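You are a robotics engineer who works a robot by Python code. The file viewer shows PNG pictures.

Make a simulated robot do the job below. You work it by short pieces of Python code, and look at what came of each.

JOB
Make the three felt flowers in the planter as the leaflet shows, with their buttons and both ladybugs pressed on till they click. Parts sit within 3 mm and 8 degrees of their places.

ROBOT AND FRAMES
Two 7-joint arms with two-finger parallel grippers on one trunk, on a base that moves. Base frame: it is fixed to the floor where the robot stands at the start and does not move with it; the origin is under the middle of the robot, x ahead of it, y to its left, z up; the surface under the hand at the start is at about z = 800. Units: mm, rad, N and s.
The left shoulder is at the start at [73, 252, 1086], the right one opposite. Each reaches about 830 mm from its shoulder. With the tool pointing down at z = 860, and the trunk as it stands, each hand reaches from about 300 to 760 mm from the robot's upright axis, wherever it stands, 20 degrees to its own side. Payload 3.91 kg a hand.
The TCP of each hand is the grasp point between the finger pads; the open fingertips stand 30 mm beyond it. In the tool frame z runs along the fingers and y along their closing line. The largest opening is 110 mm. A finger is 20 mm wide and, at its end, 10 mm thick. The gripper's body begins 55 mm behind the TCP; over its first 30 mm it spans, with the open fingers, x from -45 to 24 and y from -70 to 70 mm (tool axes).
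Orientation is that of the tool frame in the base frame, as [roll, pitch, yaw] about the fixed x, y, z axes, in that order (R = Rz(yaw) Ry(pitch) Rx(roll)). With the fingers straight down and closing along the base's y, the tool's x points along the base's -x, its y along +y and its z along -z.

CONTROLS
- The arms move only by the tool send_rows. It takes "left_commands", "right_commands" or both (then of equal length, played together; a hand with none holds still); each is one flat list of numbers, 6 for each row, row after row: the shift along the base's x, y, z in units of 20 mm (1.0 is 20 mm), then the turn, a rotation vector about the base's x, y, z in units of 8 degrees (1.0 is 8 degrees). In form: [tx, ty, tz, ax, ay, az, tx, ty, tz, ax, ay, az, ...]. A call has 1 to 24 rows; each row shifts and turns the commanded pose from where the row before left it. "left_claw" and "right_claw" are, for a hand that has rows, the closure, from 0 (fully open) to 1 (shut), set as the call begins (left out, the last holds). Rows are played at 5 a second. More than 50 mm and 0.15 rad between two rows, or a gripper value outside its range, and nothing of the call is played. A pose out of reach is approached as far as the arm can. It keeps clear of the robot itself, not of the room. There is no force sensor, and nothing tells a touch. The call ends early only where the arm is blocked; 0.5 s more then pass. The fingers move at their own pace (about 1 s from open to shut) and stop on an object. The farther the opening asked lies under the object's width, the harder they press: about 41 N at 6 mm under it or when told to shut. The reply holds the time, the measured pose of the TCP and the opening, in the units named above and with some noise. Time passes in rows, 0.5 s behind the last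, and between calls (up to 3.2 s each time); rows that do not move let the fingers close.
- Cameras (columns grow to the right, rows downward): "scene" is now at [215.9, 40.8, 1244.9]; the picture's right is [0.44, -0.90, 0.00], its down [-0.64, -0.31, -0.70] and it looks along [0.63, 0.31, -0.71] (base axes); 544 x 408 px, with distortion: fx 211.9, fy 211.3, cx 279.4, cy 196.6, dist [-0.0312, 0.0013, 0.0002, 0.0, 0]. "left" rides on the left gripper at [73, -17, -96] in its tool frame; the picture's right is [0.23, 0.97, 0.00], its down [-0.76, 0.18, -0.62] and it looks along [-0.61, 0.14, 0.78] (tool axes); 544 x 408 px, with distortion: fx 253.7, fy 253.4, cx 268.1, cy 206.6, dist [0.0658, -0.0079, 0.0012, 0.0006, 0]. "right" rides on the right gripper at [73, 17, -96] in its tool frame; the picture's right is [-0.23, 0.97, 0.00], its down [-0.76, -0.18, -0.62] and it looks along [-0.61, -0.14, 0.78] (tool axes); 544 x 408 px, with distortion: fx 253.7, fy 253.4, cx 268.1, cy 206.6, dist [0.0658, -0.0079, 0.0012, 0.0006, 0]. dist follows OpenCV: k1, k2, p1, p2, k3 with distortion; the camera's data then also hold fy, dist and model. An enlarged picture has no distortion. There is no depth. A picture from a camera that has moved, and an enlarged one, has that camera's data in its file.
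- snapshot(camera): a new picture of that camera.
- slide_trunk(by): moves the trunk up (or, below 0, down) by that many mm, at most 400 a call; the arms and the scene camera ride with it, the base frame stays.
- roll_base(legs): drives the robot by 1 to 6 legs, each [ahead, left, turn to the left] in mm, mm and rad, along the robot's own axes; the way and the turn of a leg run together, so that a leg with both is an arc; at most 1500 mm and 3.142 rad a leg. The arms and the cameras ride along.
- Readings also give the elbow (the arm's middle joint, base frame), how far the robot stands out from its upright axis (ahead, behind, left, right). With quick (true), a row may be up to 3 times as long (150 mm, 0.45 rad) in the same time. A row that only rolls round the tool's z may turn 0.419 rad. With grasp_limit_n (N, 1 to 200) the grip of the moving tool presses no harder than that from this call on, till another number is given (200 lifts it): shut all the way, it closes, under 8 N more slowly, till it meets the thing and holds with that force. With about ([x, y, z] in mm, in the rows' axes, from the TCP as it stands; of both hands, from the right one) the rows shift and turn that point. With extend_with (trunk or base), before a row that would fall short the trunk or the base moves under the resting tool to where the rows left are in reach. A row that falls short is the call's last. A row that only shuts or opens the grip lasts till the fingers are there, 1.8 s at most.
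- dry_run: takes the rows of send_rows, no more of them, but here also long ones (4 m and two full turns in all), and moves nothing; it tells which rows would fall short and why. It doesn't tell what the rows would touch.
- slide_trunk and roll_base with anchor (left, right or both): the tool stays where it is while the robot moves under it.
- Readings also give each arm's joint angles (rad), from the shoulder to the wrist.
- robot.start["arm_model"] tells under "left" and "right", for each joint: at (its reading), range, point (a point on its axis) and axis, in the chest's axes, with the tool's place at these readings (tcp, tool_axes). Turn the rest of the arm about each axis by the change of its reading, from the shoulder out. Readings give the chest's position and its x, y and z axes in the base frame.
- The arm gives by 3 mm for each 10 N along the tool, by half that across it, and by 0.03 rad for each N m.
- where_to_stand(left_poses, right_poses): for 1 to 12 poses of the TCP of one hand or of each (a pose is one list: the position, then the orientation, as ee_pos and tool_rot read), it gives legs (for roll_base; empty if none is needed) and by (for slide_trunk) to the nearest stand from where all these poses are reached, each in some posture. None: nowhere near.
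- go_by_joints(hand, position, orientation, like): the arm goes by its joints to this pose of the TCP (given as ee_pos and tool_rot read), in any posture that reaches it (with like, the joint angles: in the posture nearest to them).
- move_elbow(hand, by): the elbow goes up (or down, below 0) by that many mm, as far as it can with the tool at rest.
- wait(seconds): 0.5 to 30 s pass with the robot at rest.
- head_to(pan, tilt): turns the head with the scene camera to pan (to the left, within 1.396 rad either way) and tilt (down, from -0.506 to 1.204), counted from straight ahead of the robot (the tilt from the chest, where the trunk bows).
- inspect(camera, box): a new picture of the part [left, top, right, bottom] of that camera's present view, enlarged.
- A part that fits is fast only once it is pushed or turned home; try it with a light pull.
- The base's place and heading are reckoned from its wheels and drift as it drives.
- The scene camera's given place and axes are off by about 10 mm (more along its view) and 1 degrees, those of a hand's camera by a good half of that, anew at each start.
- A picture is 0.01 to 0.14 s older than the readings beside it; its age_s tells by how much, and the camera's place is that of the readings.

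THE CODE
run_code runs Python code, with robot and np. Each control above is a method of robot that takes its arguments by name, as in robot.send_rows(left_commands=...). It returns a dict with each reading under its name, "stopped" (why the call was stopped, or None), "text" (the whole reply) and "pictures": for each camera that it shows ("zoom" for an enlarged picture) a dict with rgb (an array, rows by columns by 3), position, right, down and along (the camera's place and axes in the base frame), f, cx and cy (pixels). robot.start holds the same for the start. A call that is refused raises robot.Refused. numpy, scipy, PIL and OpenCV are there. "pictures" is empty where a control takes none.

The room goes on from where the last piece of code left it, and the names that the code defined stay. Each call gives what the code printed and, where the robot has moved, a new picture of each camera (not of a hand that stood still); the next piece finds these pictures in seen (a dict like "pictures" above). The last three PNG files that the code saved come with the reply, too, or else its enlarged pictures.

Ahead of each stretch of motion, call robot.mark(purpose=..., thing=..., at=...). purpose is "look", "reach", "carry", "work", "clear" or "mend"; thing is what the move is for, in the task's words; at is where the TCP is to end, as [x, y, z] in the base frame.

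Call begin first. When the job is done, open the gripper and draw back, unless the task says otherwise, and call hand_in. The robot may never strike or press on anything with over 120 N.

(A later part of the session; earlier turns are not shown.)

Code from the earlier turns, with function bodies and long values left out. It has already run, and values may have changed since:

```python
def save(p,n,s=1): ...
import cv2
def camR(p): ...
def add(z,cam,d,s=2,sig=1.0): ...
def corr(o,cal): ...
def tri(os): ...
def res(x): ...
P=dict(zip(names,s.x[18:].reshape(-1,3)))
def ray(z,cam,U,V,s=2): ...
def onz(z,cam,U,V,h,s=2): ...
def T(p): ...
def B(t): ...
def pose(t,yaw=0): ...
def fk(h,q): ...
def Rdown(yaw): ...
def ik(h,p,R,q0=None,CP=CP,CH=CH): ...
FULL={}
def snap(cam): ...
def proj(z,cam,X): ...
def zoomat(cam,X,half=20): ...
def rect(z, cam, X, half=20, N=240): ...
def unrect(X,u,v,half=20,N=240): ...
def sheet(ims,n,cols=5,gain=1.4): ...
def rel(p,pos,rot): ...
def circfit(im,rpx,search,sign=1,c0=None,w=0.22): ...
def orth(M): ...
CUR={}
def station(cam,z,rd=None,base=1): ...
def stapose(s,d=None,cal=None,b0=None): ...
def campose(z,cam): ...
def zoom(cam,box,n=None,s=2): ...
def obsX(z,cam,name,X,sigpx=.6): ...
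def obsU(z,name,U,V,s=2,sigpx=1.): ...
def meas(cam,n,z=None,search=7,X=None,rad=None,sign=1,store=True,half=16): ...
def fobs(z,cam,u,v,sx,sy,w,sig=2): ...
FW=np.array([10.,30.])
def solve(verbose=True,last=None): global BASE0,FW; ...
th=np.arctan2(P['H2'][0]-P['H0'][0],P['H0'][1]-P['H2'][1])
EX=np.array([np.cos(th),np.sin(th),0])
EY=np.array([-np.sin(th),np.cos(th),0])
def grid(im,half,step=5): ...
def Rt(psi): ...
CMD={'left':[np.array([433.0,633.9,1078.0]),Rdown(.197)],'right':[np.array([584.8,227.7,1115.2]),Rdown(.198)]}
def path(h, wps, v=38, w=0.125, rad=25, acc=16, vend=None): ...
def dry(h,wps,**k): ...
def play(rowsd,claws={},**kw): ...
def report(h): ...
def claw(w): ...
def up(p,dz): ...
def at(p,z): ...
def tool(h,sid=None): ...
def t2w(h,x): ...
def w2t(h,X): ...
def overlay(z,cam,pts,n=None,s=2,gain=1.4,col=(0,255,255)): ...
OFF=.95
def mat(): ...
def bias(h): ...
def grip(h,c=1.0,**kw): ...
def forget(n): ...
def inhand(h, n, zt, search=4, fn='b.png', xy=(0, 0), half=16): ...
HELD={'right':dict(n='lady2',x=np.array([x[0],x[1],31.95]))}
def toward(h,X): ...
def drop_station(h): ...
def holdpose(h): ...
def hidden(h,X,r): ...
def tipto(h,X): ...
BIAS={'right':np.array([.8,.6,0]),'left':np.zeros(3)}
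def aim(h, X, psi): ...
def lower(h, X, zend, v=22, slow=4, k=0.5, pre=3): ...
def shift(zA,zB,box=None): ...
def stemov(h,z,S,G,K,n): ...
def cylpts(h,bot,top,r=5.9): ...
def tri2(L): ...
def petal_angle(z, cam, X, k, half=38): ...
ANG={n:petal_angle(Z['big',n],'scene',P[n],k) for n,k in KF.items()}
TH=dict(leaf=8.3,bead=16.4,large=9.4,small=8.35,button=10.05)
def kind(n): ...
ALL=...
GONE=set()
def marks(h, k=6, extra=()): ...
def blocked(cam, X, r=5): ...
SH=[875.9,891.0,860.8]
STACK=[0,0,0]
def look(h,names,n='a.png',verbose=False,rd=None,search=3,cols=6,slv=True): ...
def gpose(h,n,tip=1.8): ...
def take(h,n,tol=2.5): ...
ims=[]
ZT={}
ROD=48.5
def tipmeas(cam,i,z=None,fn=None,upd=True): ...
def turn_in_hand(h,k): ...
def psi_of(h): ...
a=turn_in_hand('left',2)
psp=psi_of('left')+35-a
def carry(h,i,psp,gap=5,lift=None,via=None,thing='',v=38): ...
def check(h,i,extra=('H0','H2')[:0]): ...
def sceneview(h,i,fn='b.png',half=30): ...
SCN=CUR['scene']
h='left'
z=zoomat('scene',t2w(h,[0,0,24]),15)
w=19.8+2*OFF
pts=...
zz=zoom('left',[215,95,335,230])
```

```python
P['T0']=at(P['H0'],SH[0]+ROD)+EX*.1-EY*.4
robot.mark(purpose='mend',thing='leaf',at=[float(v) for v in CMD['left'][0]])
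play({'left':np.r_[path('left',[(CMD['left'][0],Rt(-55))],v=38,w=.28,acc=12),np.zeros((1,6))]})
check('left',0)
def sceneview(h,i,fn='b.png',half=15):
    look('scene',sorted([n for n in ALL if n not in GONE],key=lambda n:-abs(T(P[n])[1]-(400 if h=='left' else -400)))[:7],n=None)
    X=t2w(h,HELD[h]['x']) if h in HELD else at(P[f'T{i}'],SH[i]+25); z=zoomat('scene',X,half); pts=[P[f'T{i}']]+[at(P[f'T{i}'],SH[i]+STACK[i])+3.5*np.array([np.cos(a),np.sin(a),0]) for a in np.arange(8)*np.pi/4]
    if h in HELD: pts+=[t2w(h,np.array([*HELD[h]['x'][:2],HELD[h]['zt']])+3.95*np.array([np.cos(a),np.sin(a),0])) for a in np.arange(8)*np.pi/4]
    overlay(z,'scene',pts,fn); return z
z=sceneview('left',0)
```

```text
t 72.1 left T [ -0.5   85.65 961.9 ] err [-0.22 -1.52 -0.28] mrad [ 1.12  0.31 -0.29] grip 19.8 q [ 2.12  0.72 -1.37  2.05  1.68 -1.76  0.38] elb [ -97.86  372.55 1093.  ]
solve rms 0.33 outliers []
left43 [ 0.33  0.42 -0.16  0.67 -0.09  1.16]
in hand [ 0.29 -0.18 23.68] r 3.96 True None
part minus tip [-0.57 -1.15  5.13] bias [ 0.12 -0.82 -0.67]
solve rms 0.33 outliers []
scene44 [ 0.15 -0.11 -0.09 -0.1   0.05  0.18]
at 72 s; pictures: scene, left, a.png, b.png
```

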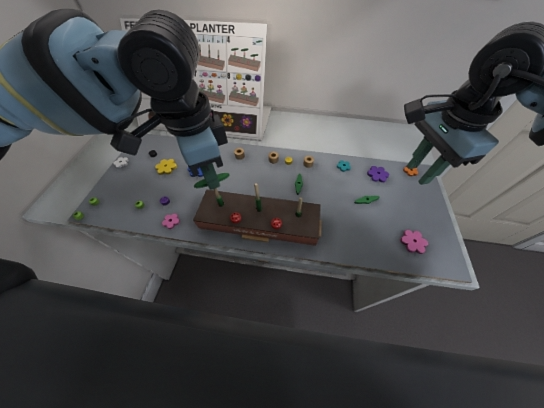

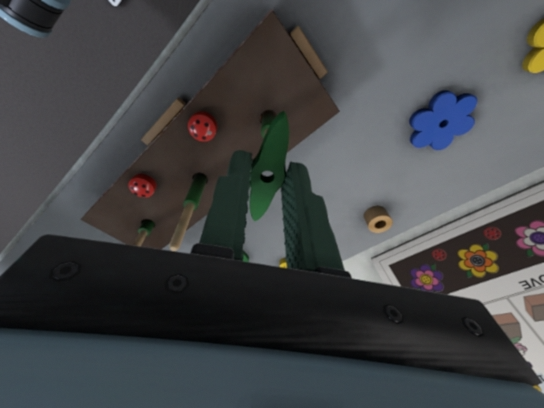

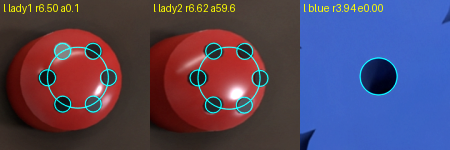

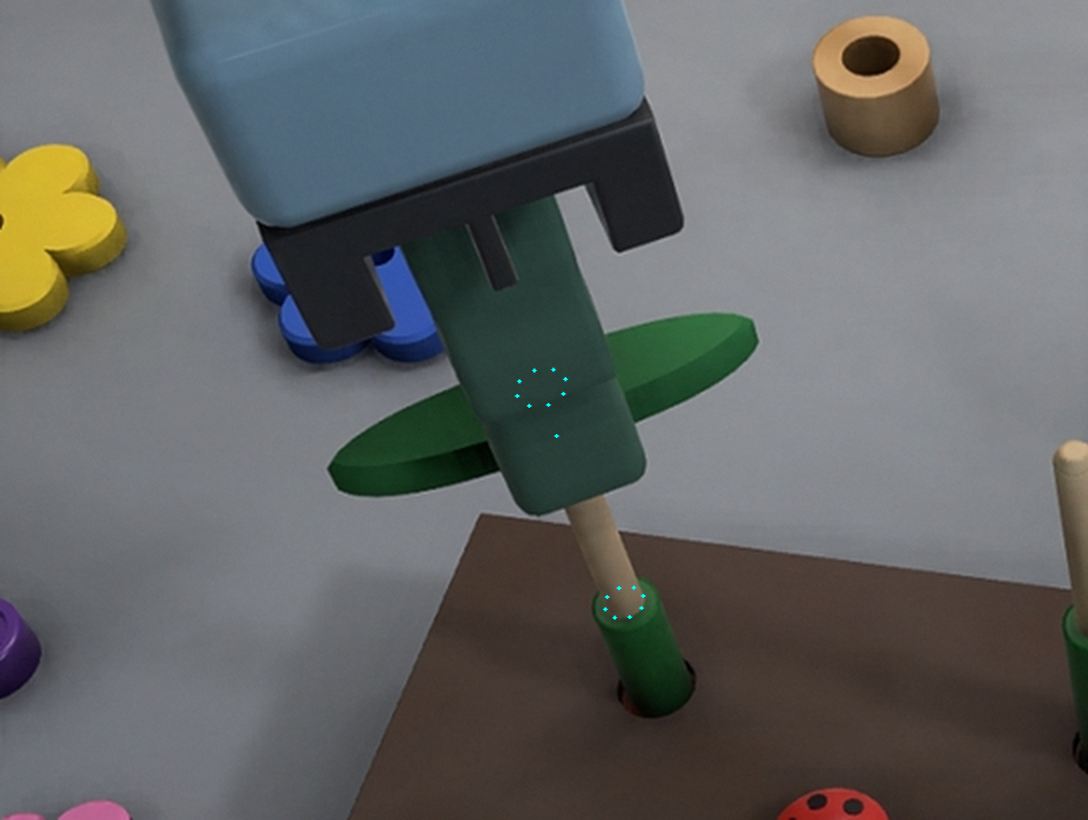

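```python
robot.mark(purpose='carry',thing='leaf',at=[float(v) for v in at(P['T0'],SH[0]+32)])
def enter(h,i,depth=9,k=1):
    b=k*bias(h)+(1-k)*BIAS[h]; p,R=tool(h); off=R@HELD[h]['x']-R[:,2]*30+CMD[h][1][:,2]*30+b
    d=up(P[f'T{i}'],2)-off-CMD[h][0]
    return np.array([np.r_[d/20,0,0,0]]+[[0,0,-s/20,0,0,0] for s in np.array([2,3,3,3])*(depth+2)/11])
play({'left':enter('left',0)})
check('left',0); zz=zoom('left',[215,125,325,208],'b.png')
```

```text
t 73.3 left T [  1.62  87.91 948.2 ] err [ 1.05 -0.16  0.15] mrad [0.95 1.86 4.71] grip 19.8 q [ 2.1   0.72 -1.38  2.05  1.65 -1.74  0.38] elb [ -99.77  373.06 1085.7 ]
solve rms 0.33 outliers []
left45 [ 0.29  0.19  0.14  0.46 -0.75 -1.  ]
in hand [ 0.3  -0.17 23.68] r 3.96 True None
part minus tip [ 0.24  0.13 -8.97] bias [ 0.33 -0.66 -0.64]
at 73 s; pictures: scene, left, a.png, b.png
```

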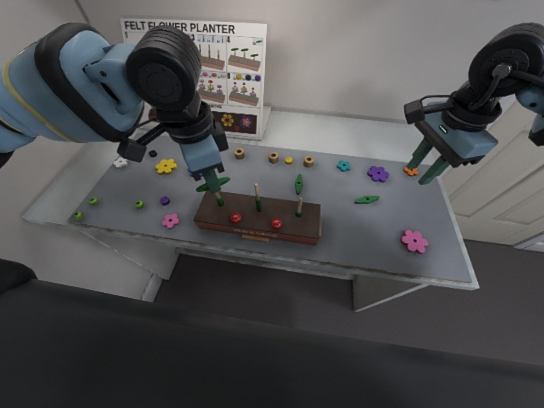

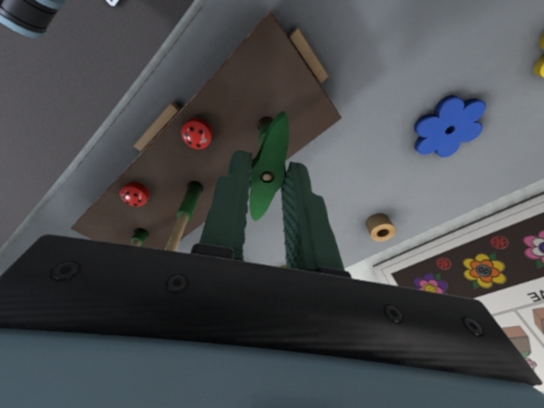

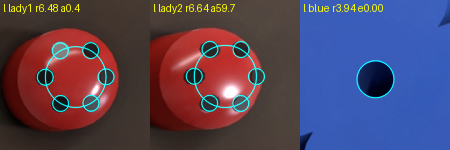

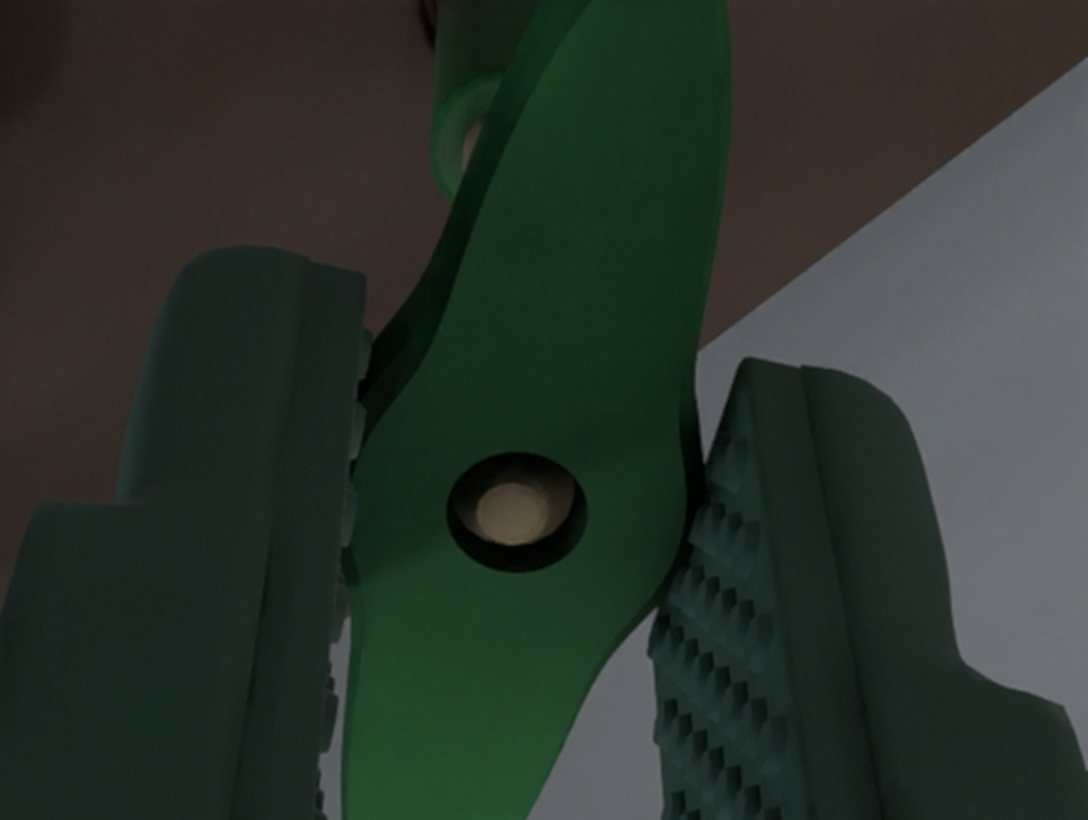

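```python
def slide(h,i,over=.5):
    d=t2w(h,HELD[h]['x'])[2]-(SH[i]+STACK[i])+over
    return path(h,[(up(CMD[h][0],-d),None)],v=12,acc=6,vend=3)
def seatcheck(h,i):
    look(h,marks(h,9),n=None); hd=HELD[h]
    y,m=inhand(h,hd['n'],hd['zt'],xy=hd['x'][:2],fn=None) if kind(hd['n'])=='button' else (None,None)
    print('part minus seat',T(t2w(h,hd['x']))-T(at(P[f'T{i}'],SH[i]+STACK[i])),'bias',bias(h),'' if y is None else y)
    zz=zoom(h,[205,110,335,235]); overlay(zz,h,[t2w(h,np.array([*hd['x'][:2],hd['zt']])+3.95*np.array([np.cos(a),np.sin(a),0])) for a in np.arange(12)*np.pi/6],'b.png',s=1,gain=1.8)
play({'left':slide('left',0)})
seatcheck('left',0)
```

```text
t 74.8 left T [  0.64  87.5  908.1 ] err [ 0.15 -0.76  0.08] mrad [0.95 1.86 4.71] grip 19.8 q [ 2.02  0.73 -1.42  2.07  1.55 -1.68  0.37] elb [-101.62  376.91 1064.1 ]
solve rms 0.33 outliers []
left46 [ 0.53  0.01  0.06  0.29 -0.82 -0.18]
part minus seat [ 0.17 -0.09 -0.72] bias [ 0.3  -0.88 -0.86]
at 75 s; pictures: scene, left, b.png
```

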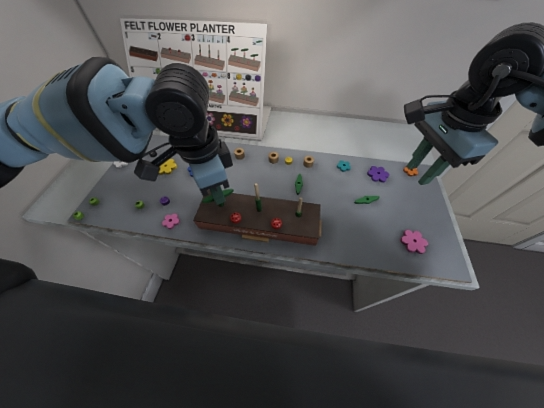

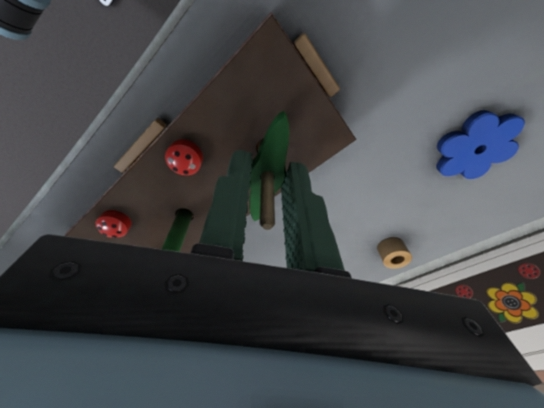

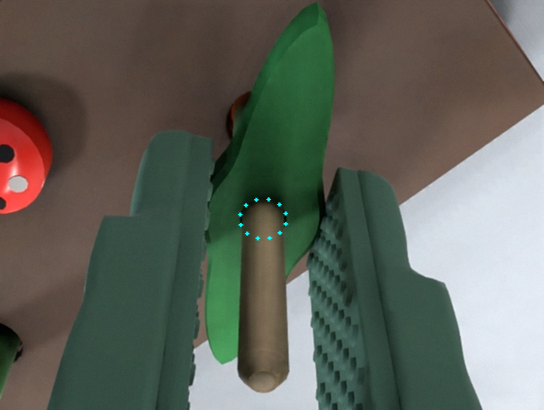

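```python
robot.mark(purpose='clear',thing='leaf',at=[float(v) for v in up(CMD['left'][0],60)])
grip('left',claw(32)); HELD.pop('left'); STACK[0]=8.0
BIAS['left']=np.array([.1,-.4,-.7]); BIAS['right']=np.array([.7,.7,0])
gl=gpose('left','beadA',2.5); p=CMD['left'][0]
rl=path('left',[(at(p,972),None),(at(gl,960),Rt(-10)),(at(gl,905),None)],v=38,rad=22)
g=gpose('right','leaf3'); ps=ANG['leaf3']-90
rr=path('right',[(at(g,905),Rt(ps)),(g,None)],v=28,rad=30,vend=5)
robot.mark(purpose='reach',thing='second leaf',at=[float(v) for v in g])
play({'left':rl,'right':np.r_[np.zeros((max(0,len(rl)-len(rr)),6)),rr]},{'right':claw(34)})
look('left',marks('left',6),n=None)
take('right','leaf3')
look('scene',['leaf2','teal','lady1','lady2','byellow','H2','H0'],n=None)
sheet([tipmeas('scene',i) for i in range(3)],'c.png'); z=zoomat('scene',up(P['H1'],40),100); save(z,'a.png',2)
```

```text
t 75.4 left T [  0.57  87.51 908.1 ] err [ 0.05 -0.76  0.08] mrad [0.95 1.86 4.71] grip 31.9 q [ 2.02  0.73 -1.42  2.07  1.55 -1.68  0.37] elb [-101.6  376.9 1064.1]
t 78.3 left T [-14.01 297.87 903.6 ] err [ 1.12 -0.17 -1.4 ] mrad [-4.66  2.89  0.51] grip 31.9 q [ 1.9   1.31 -1.33  2.08  1.55 -1.64  0.59] elb [-251.76  488.25 1074.4 ]
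t 78.3 right T [  88.84 -256.52  841.3 ] err [ 0.92 -0.45  1.07] mrad [ 0.    1.88 -5.25] grip 33.8 q [ 2.05  0.65 -1.67  1.7  -1.63  1.45 -0.88] elb [ -89.23 -507.13 1071.4 ]
solve rms 0.33 outliers []
left47 [-0.27 -0.53  0.48 -0.21  0.24 -0.79]
solve rms 0.33 outliers []
right48 [-0.54  0.71 -0.17  0.57 -0.02  0.26]
part in tool [ 0.29  0.65 24.55] tip gap 2.8481720762504423 bias [ 0.47 -0.05  0.94]
t 78.8 right T [  88.88 -256.71  841.1 ] err [ 1.02 -0.65  0.87] mrad [ 0.    1.88 -5.25] grip 19.7 q [ 2.05  0.65 -1.67  1.7  -1.63  1.45 -0.88] elb [ -89.25 -507.11 1071.4 ]
in hand [ 0.39 -0.08 24.55] 3.9777190164960845 True None
solve rms 0.33 outliers []
scene50 [-0.11 -0.02  0.06 -0.21 -0.15  0.01]
scene T0 [ -0.17  -0.95 924.4 ] r 2.01 e 0.13 False
scene T1 [ -0.86  -0.74 939.5 ] r 1.93 e 0.09 True
scene T2 [  0.85   0.22 909.3 ] r 1.99 e 0.10 False
at 79 s; pictures: scene, right, left, b.png, c.png, a.png
```

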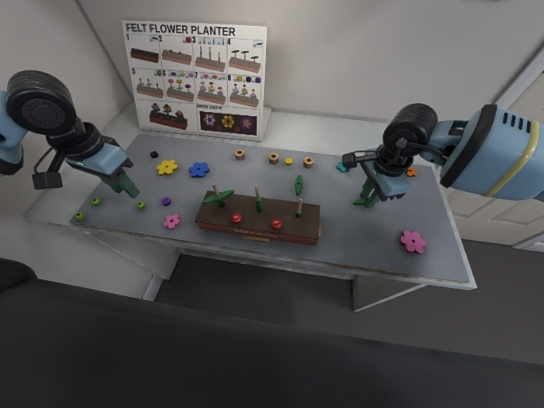

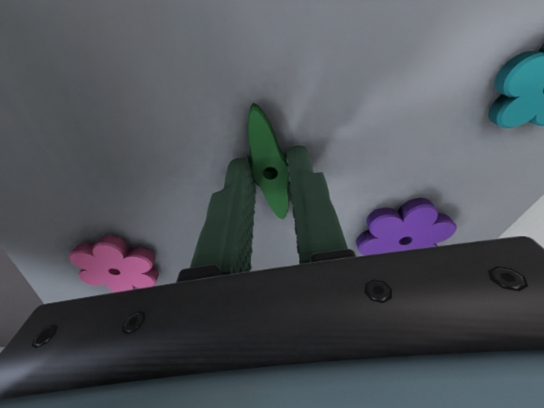

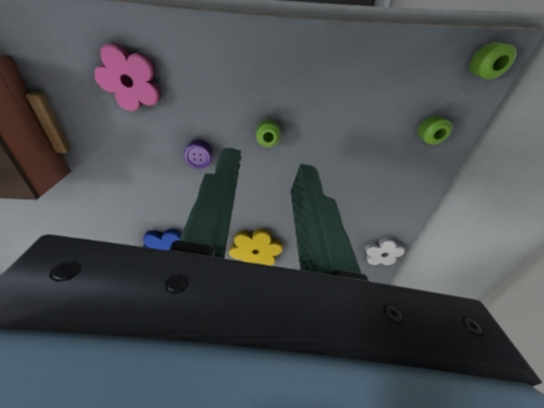

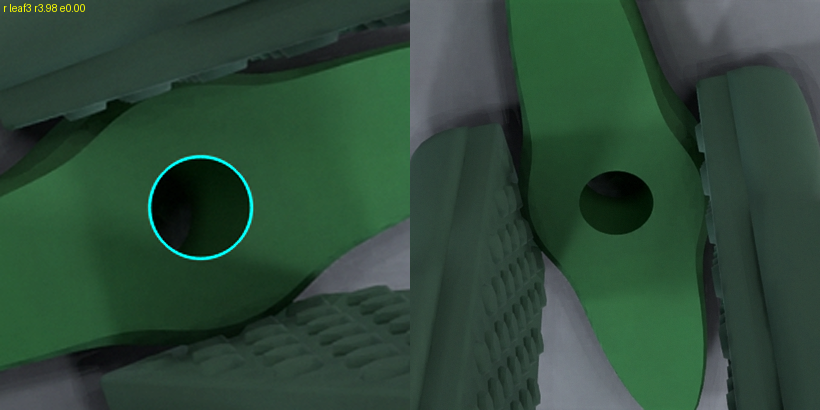

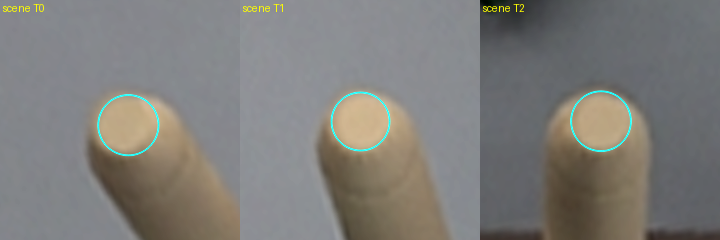

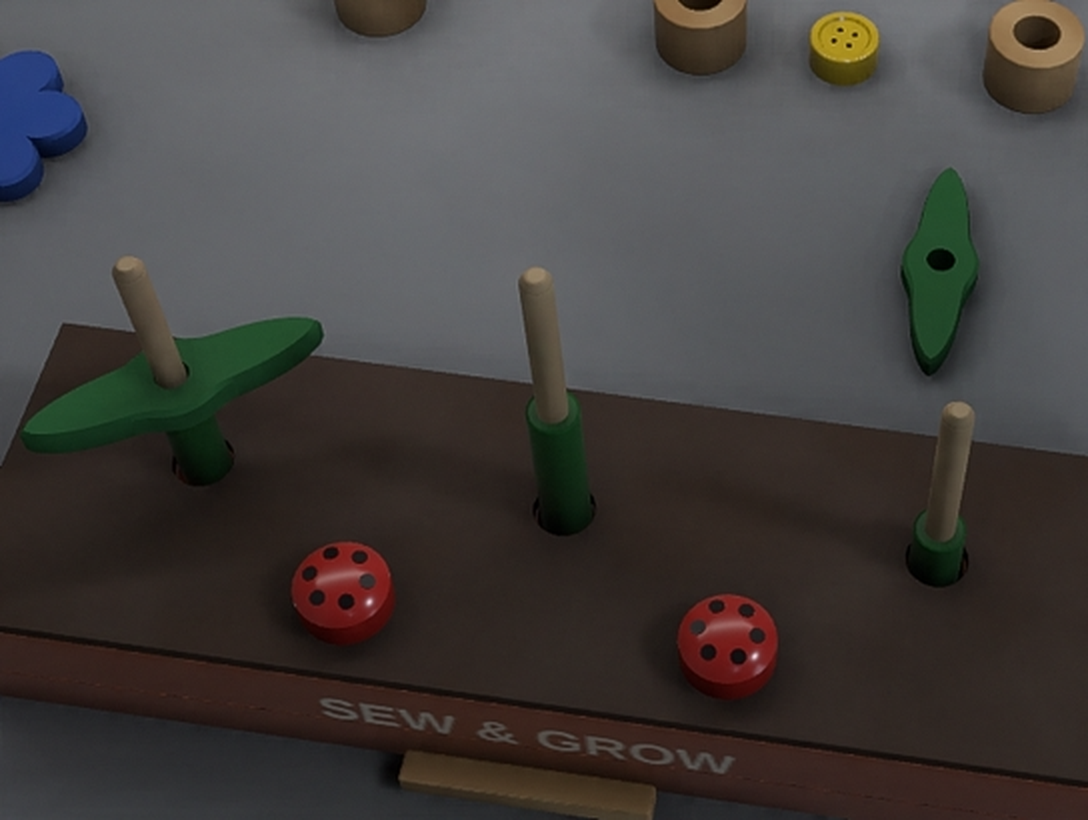

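```python
P['T0']=at(P['H0'],SH[0]+ROD)-EX*.15-EY*.8
carry('right',2,-55,lift=85,thing='second leaf')
check('right',2)
h='right'; zz=zoom(h,[215,95,335,230]); overlay(zz,h,[t2w(h,np.array([*HELD[h]['x'][:2],HELD[h]['zt']])+[sx*34,0,0]) for sx in (1,-1)]+[at(P['T2'],z_)+3.5*np.array([np.cos(a),np.sin(a),0]) for a in np.arange(12)*np.pi/6 for z_ in (SH[2],SH[2]+ROD)],'b.png')
```

```text
t 81.5 right T [  0.59 -88.5  947.8 ] err [0.33 0.2  0.65] mrad [ 0.95  1.86 -0.29] grip 19.7 q [ 2.25  0.29 -1.56  1.81 -1.43  1.58 -0.66] elb [ -45.9  -395.04 1128.6 ]
solve rms 0.33 outliers []
right51 [ 0.1   0.19  0.39 -0.01 -0.75 -0.96]
in hand [ 0.4  -0.07 24.55] r 3.98 True None
part minus tip [-0.08 -1.11  6.12] bias [ 0.84 -0.43  1.12]
at 82 s; pictures: scene, right, a.png, b.png
```

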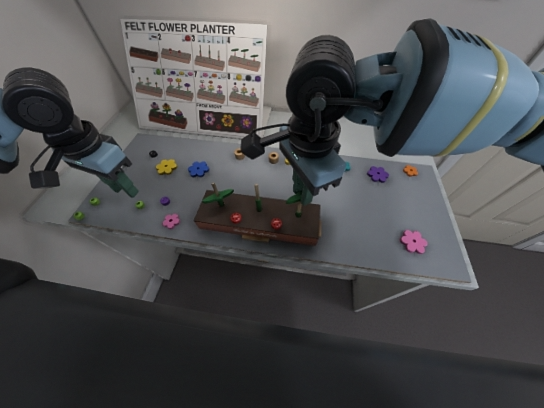

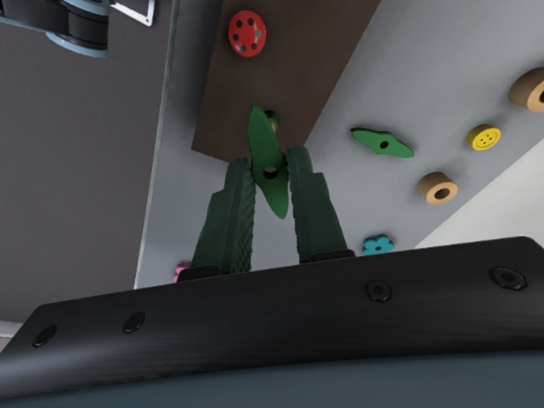

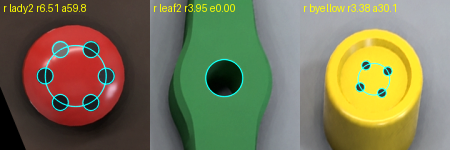

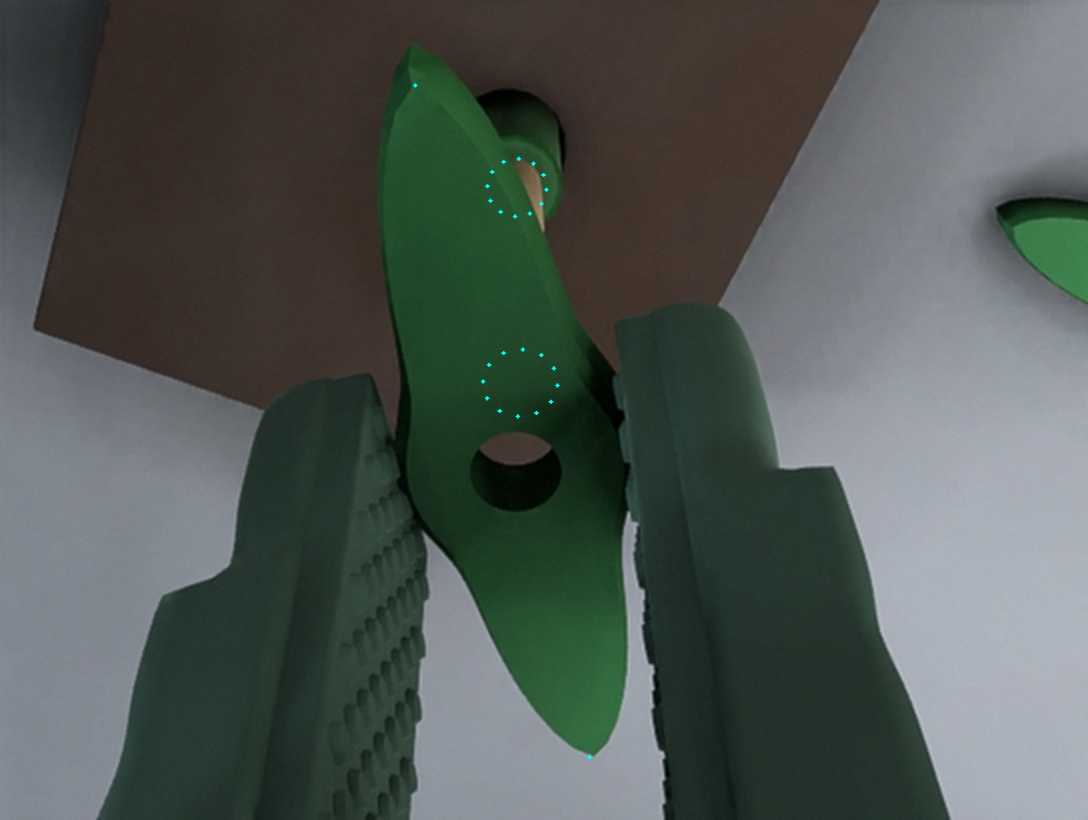

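```python
def thread(h,i,over=1.2):
    hd=HELD[h]; x0=hd['x'].copy()
    play({h:enter(h,i)})
    look(h,marks(h,9),n=None); e=T(t2w(h,hd['x']))-T(P[f'T{i}']); print('entered',e,'bias',bias(h))
    zz=zoom(h,[215,125,325,208]); im1=overlay(zz,h,[t2w(h,np.array([*hd['x'][:2],hd['zt']])+3.95*np.array([np.cos(a),np.sin(a),0])) for a in np.arange(12)*np.pi/6],s=1,gain=1.8); save(im1,'a.png')
    y,m=inhand(h,hd['n'],hd['zt'],xy=x0[:2],fn=None,search=1.5); print('in hand',y,m['ok'],'r %.2f'%m['r'])
    assert e[2]<-8.1 and np.hypot(*e[:2])<1.3 and np.hypot(*(y[:2]-x0[:2]))<.5, 'look first'
    play({h:slide(h,i,over)})
    seatcheck(h,i)
thread('right',2)
```

```text
t 82.9 right T [  1.03 -87.87 932.3 ] err [ 0.77 -0.2   0.27] mrad [ 2.33  3.3  -0.29] grip 19.7 q [ 2.22  0.29 -1.58  1.81 -1.46  1.56 -0.66] elb [ -44.52 -390.72 1122.2 ]
solve rms 0.33 outliers []
right52 [-0.6  -0.11 -0.04 -0.29  0.63 -0.63]
entered [-0.13  0.15 -9.35] bias [ 0.69 -0.31  0.76]
in hand [ 0.42 -0.08 24.55] True r 3.99
t 84.2 right T [  0.96 -88.05 893.9 ] err [ 0.77 -0.4   2.21] mrad [ 3.19  2.48 -0.29] grip 19.7 q [ 2.17  0.29 -1.65  1.82 -1.53  1.5  -0.65] elb [ -41.92 -391.85 1103.9 ]
solve rms 0.32 outliers []
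right53 [-0.13  0.07 -0.37 -0.02  0.42 -0.52]
part minus seat [-0.06  0.16  0.3 ] bias [ 0.76 -0.28  2.26]
at 84 s; pictures: scene, right, a.png, b.png
```

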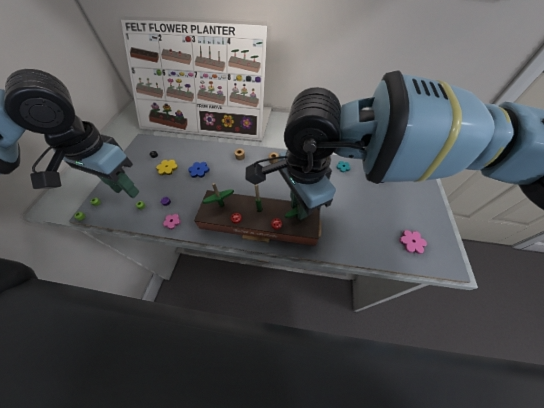

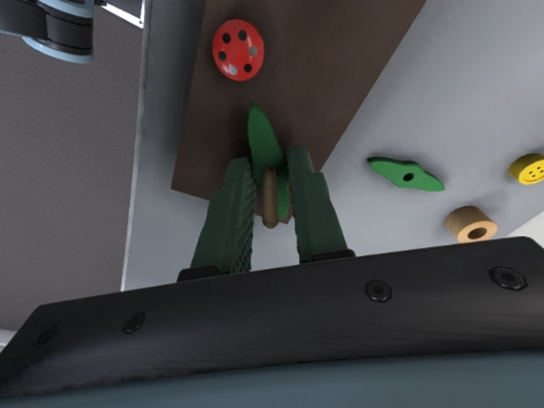

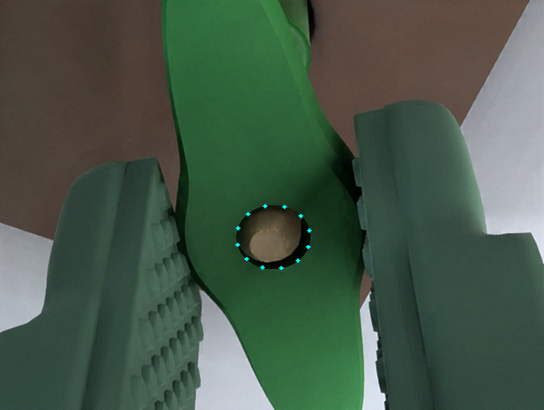

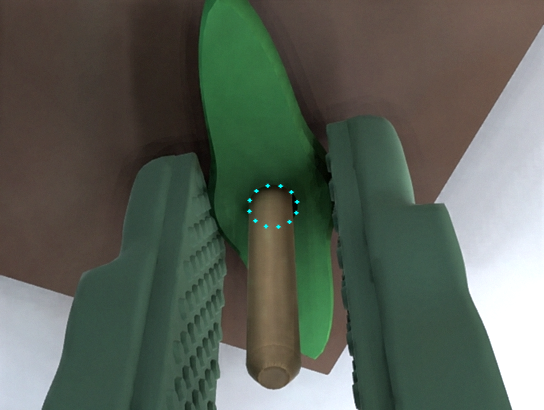

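```python
def release(h,i,w,thing,th_):
    robot.mark(purpose='clear',thing=thing,at=[float(v) for v in at(CMD[h][0],SH[i]+ROD+40)])
    grip(h,claw(w)); HELD.pop(h); STACK[i]+=th_
release('right',2,33,'second leaf',8.0)
BIAS['right']=np.array([.7,0,.8])
g=gpose('right','leaf2'); p=CMD['right'][0]; ps=ANG['leaf2']+90
robot.mark(purpose='reach',thing='third leaf',at=[float(v) for v in g])
play({'right':path('right',[(at(p,955),None),(at(g,925),Rt(ps)),(g,None)],v=38,rad=22,vend=6)})
take('right','leaf2')
look('scene',['teal','lady1','lady2','pinks','blue','yellow','bpurple','pinkl'],n=None)
sheet([tipmeas('scene',i) for i in range(3)],'c.png')
```

```text
t 84.9 right T [  0.1  -86.75 891.7 ] err [-0.33  0.7   0.01] mrad [ 0.95  1.86 -0.29] grip 32.8 q [ 2.16  0.29 -1.65  1.82 -1.53  1.5  -0.65] elb [ -42.53 -392.84 1102.7 ]
t 88.3 right T [112.63 -79.91 839.7 ] err [0.47 0.73 0.33] mrad [ 2.74 -0.44 -5.85] grip 32.8 q [ 2.03  0.15 -1.64  1.31 -1.62  1.47 -1.99] elb [ -40.54 -351.83 1059.2 ]
solve rms 0.32 outliers []
right54 [-0.22 -0.44 -0.14 -0.3   0.21 -0.19]
part in tool [-0.09  0.31 23.13] tip gap 1.4276387920452116 bias [ 0.68 -0.28  0.44]
t 88.9 right T [112.62 -79.93 839.8 ] err [0.47 0.73 0.43] mrad [3.3  1.74 2.15] grip 20.0 q [ 2.03  0.15 -1.64  1.31 -1.62  1.47 -2.  ] elb [ -40.55 -351.85 1059.2 ]
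in hand [-0.09 -0.04 23.13] 3.9804621669773415 True None
solve rms 0.32 outliers []
scene56 [ 0.02 -0.   -0.07  0.05 -0.1  -0.12]
scene T0 [ -0.08  -0.85 924.4 ] r 2.04 e 0.05 True
scene T1 [ -1.   -0.6 939.5] r 2.09 e 0.07 True
scene T2 [  0.49   0.2  909.3 ] r 2.16 e 0.08 True
at 89 s; pictures: scene, right, a.png, b.png, c.png
```

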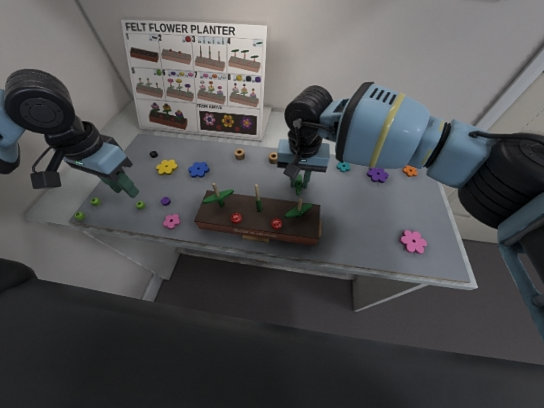

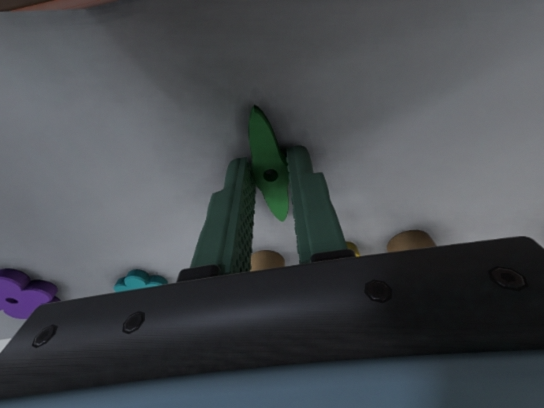

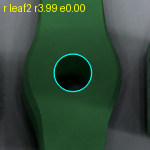

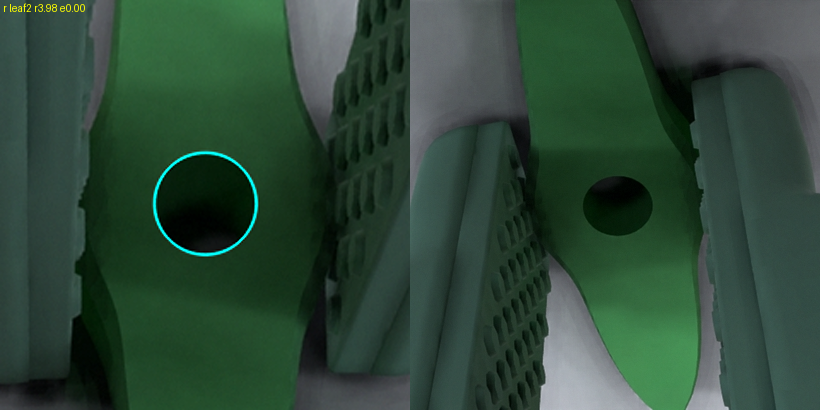

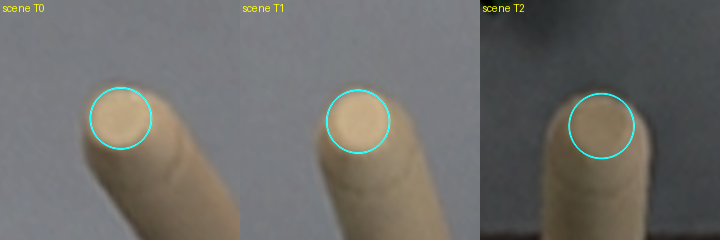

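```python
def check(h,i):
    o=look(h,marks(h,9),n='c.png'); hd=HELD[h]
    y,m=inhand(h,hd['n'],hd['zt'],xy=hd['x'][:2],fn=None); print('in hand',y,'r %.2f'%m['r'],m['ok'],m['ang'],'marks',[k for k in o if o[k]['ok']])
    assert m['ok'] and np.hypot(*(y[:2]-hd['x'][:2]))<.6, 'part moved in the grip'
    hd['x'][:2]=y[:2]
    e=T(t2w(h,hd['x']))-T(P[f'T{i}']); print('part minus tip',e,'bias',bias(h))
    assert sum(o[k]['ok'] for k in o)>=2 and np.hypot(*e[:2])<3 and e[2]>2.5
carry('right',1,-55,lift=100,thing='third leaf')
check('right',1)
thread('right',1,.7)
```

```text
t 92.6 right T [ -2.26  -0.22 975.4 ] err [-0.58  0.03  0.27] mrad [-2.5  -1.77  3.71] grip 20.0 q [ 2.29  0.02 -1.54  1.55 -1.39  1.61 -0.65] elb [ -39.52 -306.46 1147.6 ]
solve rms 0.32 outliers []
right57 [ 0.34  0.4  -0.08  0.49  0.09  0.53]
in hand [-0.08 -0.04 23.13] r 3.98 True None marks ['lady2', 'lady1', 'byellow']
part minus tip [-0.69  0.01  4.22] bias [ 0.02 -0.13  0.02]
t 93.9 right T [  0.09   0.24 961.6 ] err [ 0.94  0.8  -0.3 ] mrad [-4.6  -2.52  3.71] grip 20.0 q [ 2.27  0.02 -1.56  1.56 -1.41  1.59 -0.65] elb [ -41.87 -303.02 1142.6 ]
solve rms 0.32 outliers []
right58 [ 0.29 -0.75  0.07 -1.05 -0.17 -1.05]
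entered [ 1.14 -0.33 -8.55] bias [ 1.2  -0.22  0.48]
in hand [-0.08 -0.04 23.13] True r 3.99
t 95.5 right T [ -1.64  -0.26 921.6 ] err [-0.66  0.    0.35] mrad [-2.5  -1.77  3.71] grip 20.0 q [ 2.21  0.02 -1.61  1.58 -1.47  1.54 -0.64] elb [ -38.75 -306.84 1118.1 ]
solve rms 0.32 outliers []
right59 [ 0.88 -0.17  0.13 -0.26 -0.83 -0.28]
part minus seat [ 0.79 -0.09 -0.75] bias [ 0.82 -0.07  0.43]
at 95 s; pictures: scene, right, c.png, a.png, b.png
```

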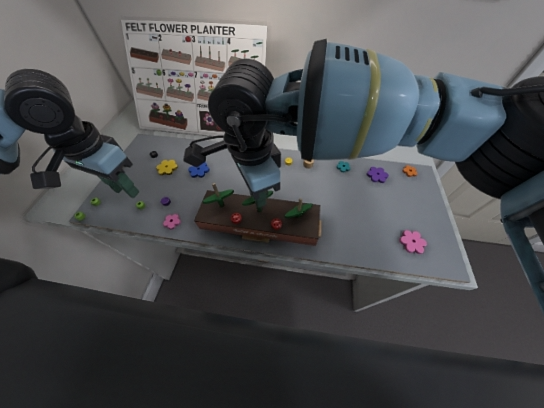

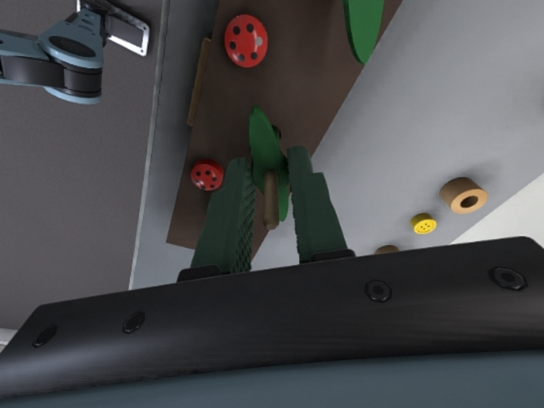

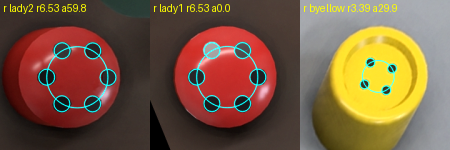

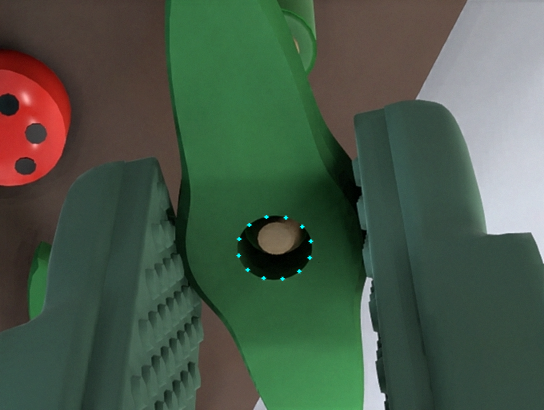

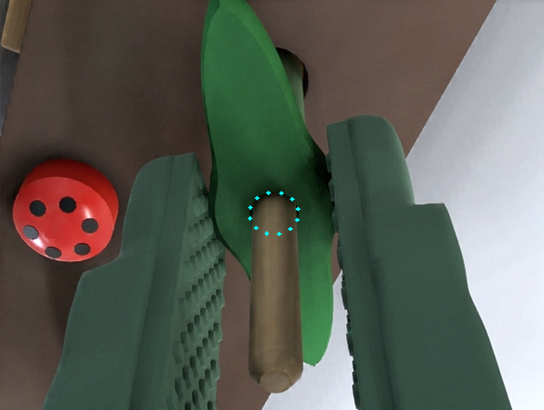

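```python
def tipz(h,i):
    hd=HELD[h]; A=t2w(h,[*hd['x'][:2],0]); X=at(A,SH[i]+ROD); z=zoomat(h,X,8); im=rect(z,h,X,8,240); s=16/240
    c,r,e=circfit(im,2.1/s,3/s,-1,w=.25); Y=unrect(X,*c,8,240); cc=campose(z,h)[0]; d=Y-cc; t=((A-cc)[:2]@d[:2])/(d[:2]@d[:2]); Q=cc+t*d
    print('tip z',round(Q[2],2),'model',SH[i]+ROD,'side',round(np.hypot(*(Q-A)[:2]),2),'r %.2f e %.2f'%(r*s,e*s),'part top to tip',round(Q[2]-t2w(h,[0,0,hd['zt']])[2],2)); return Q[2]
tipz('right',1)
release('right',1,33,'third leaf',8.0)
p=CMD['right'][0]; g=gpose('right','pinkl')
rr=path('right',[(at(p,990),None),(at(g,985)+EY*90,Rt(-8)),(at(g,915),Rt(0))],v=42,rad=22)
gl=gpose('left','beadA',2.5); rl=path('left',[(gl,None)],v=20,acc=8,vend=5)
robot.mark(purpose='reach',thing='bead',at=[float(v) for v in gl])
play({'right':rr,'left':np.r_[np.zeros((len(rr)-len(rl),6)),rl]})
look('right',marks('right',5),n=None)
def take(h,n,tol=2.5,gaps=(.5,3.4)):
    o=look(h,marks(h,5)); x=w2t(h,P[n]); gap=x[2]+TH[kind(n)]-30; print('part in tool',x,'tip gap',gap,'bias',bias(h))
    assert np.hypot(*x[:2])<tol and gaps[0]<gap<gaps[1]
    BIAS[h]=.6*BIAS[h]+.4*bias(h)
    grip(h); look(h,[],slv=False); y,m=inhand(h,n,x[2]); print('in hand',y,m['r'],m['ok'],m['ang'])
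    HELD[h]=dict(n=n,x=np.array([y[0],y[1],x[2]+TH[kind(n)]]),zt=x[2],r={'leaf':12,'bead':9,'large':29,'small':20,'button':11}[kind(n)]); forget(n); GONE.add(n)
take('left','beadA',gaps=(1,4))
look('scene',['teal','lady1','lady2','byellow','blue','yellow','purple','pinks'],n=None)
sheet([tipmeas('scene',i) for i in range(3)],'c.png')
```

```text
tip z 937.11 model 939.5 side 0.1 r 2.01 e 0.08 part top to tip 38.56
t 96.0 right T [ -1.71  -0.26 921.5 ] err [-0.76  0.    0.25] mrad [-2.5  -1.77  3.71] grip 33.0 q [ 2.21  0.02 -1.61  1.58 -1.47  1.54 -0.64] elb [ -38.73 -306.86 1118.1 ]
t 99.3 right T [ -10.91 -350.26  914.6 ] err [-0.08  0.95 -0.4 ] mrad [ 1.97  3.44 -7.04] grip 33.0 q [ 2.11  1.07 -1.51  2.14 -1.53  1.62 -2.07] elb [-184.43 -605.66 1086.4 ]
t 99.3 left T [-14.7  298.51 840.8 ] err [ 0.35  0.2  -0.65] mrad [-2.64  1.94 -1.5 ] grip 31.9 q [ 1.88  1.31 -1.48  2.07  1.46 -1.48  0.59] elb [-255.29  487.93 1060.6 ]
solve rms 0.32 outliers []
right60 [ 0.34 -0.09  0.13 -0.1  -0.44 -0.03]
solve rms 0.32 outliers []
left61 [ 0.67 -0.4   0.31 -0.7  -0.54 -0.36]
part in tool [-0.03 -0.02 15.9 ] tip gap 2.3029253222184565 bias [ 0.   -0.35 -0.94]
t 99.8 left T [-14.69 298.39 840.6 ] err [ 0.35  0.1  -0.85] mrad [-2.64  1.94 -1.5 ] grip 15.6 q [ 1.88  1.31 -1.48  2.07  1.46 -1.48  0.59] elb [-255.27  487.92 1060.6 ]
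in hand [-0.49 -0.27 15.9 ] 4.103520196821133 False None
solve rms 0.31 outliers []
scene63 [ 0.08 -0.08 -0.07  0.14  0.02  0.05]
scene T0 [ -0.08  -0.92 924.4 ] r 2.03 e 0.10 True
scene T1 [ -0.93  -0.93 939.5 ] r 2.03 e 0.09 True
scene T2 [  0.66   0.31 909.3 ] r 1.96 e 0.05 True
at 100 s; pictures: scene, right, left, a.png, b.png, c.png
```

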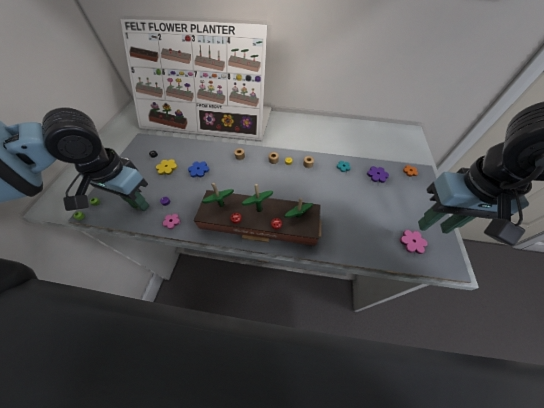

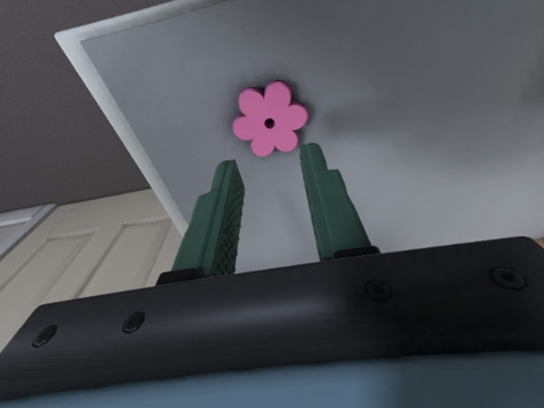

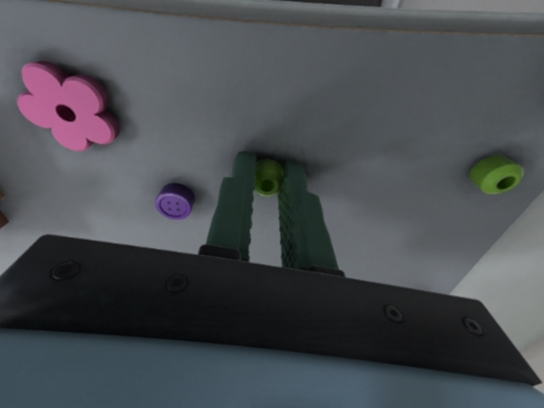

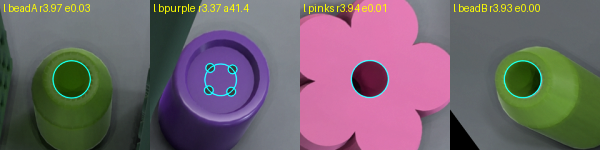

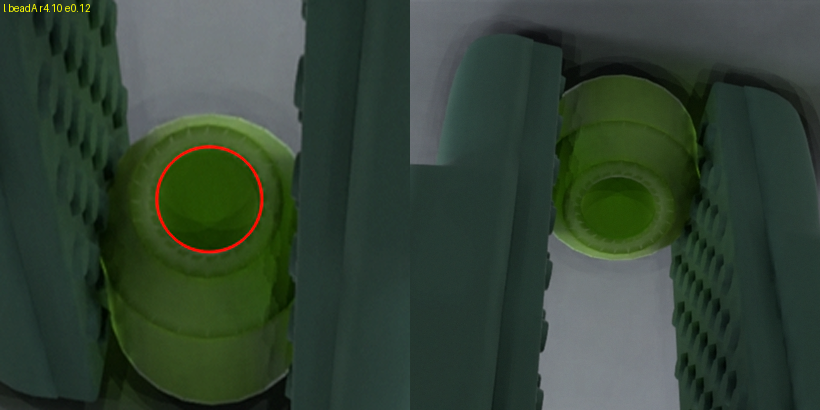

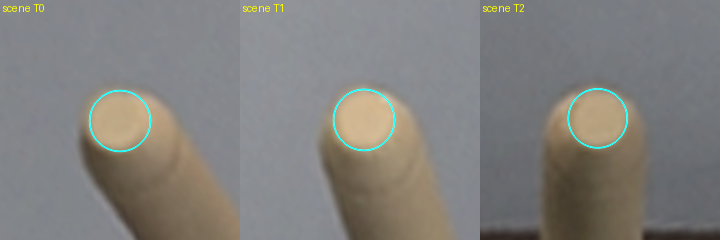

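```python
ROD=47.6; SH=[876.0,889.8,860.9]
sheet([tipmeas('scene',i) for i in range(3)],'c.png')
ZS={i:(zoomat('scene',P[f'T{i}'],12)) for i in range(3)}
def tiptri(h,i):
    # cross the hand camera's ray to a tip with the head camera's
    X=P[f'T{i}']; u=proj(FULL[h],h,X)[0]
    if not(10<u[0]<534 and 10<u[1]<260) or hidden(h,X,3): return None
    z=zoomat(h,X,8); im=rect(z,h,X,8,240); s=16/240; c,r,e=circfit(im,2.05/s,3/s,-1,w=.25); Y=unrect(X,*c,8,240)
    im=im.copy(); cv2.circle(im,(int(c[0]*16),int(c[1]*16)),int(r*16),(0,255,255),1,cv2.LINE_AA,4)
    A=np.zeros((3,3));b=np.zeros(3)
    for cc,Q in((campose(z,h)[0],Y),(campose(ZS[i],'scene')[0],X)):
        d=(Q-cc)/np.linalg.norm(Q-cc); M=np.eye(3)-np.outer(d,d); A+=M; b+=M@cc
    Q=np.linalg.solve(A,b); print(h,f'T{i} tri',T(Q)-T(at(P[f'H{i}'],0)),'on plane',T(Y)-T(at(P[f'H{i}'],0)),'r %.2f e %.2f'%(r*s,e*s)); return (f'{h} T{i}',im)
HELD['left']['x'][:2]=[-.35,-.2]
carry('left',0,-10,lift=70,thing='bead')
o=look('left',marks('left',9),n='c.png'); y,m=inhand('left','beadA',HELD['left']['zt'],xy=HELD['left']['x'][:2],search=1.5); print(y,m['r'],m['e'])
print('part minus tip',T(t2w('left',HELD['left']['x']))-T(P['T0']),bias('left'))
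ims=[t for t in (tiptri('left',1),tiptri('left',2)) if t]; sheet(ims,'a.png')
```

```text
scene T0 [  0.55  -0.56 923.6 ] r 1.96 e 0.12 False
scene T1 [  0.7   -0.36 937.4 ] r 2.02 e 0.07 True
scene T2 [  1.19   0.32 908.5 ] r 1.99 e 0.06 True
t 102.5 left T [ -0.11  86.51 961.9 ] err [ 0.38 -1.16 -0.6 ] mrad [-2.64  1.94 -1.5 ] grip 15.6 q [ 2.11  0.72 -1.36  2.04  1.67 -1.75  1.16] elb [-100.81  374.08 1096.1 ]
solve rms 0.31 outliers []
left64 [ 0.13  0.38 -0.02 -0.14  0.02 -0.41]
[-0.36 -0.14 15.9 ] 3.983322241103361 0.026871704766704595
part minus tip [ 0.37 -0.44  4.77] [ 0.51 -0.73 -1.02]
left T1 tri [  0.28  -0.48 937.9 ] on plane [  0.55  -0.81 937.4 ] r 2.01 e 0.02
at 103 s; pictures: scene, left, c.png, b.png, a.png
```

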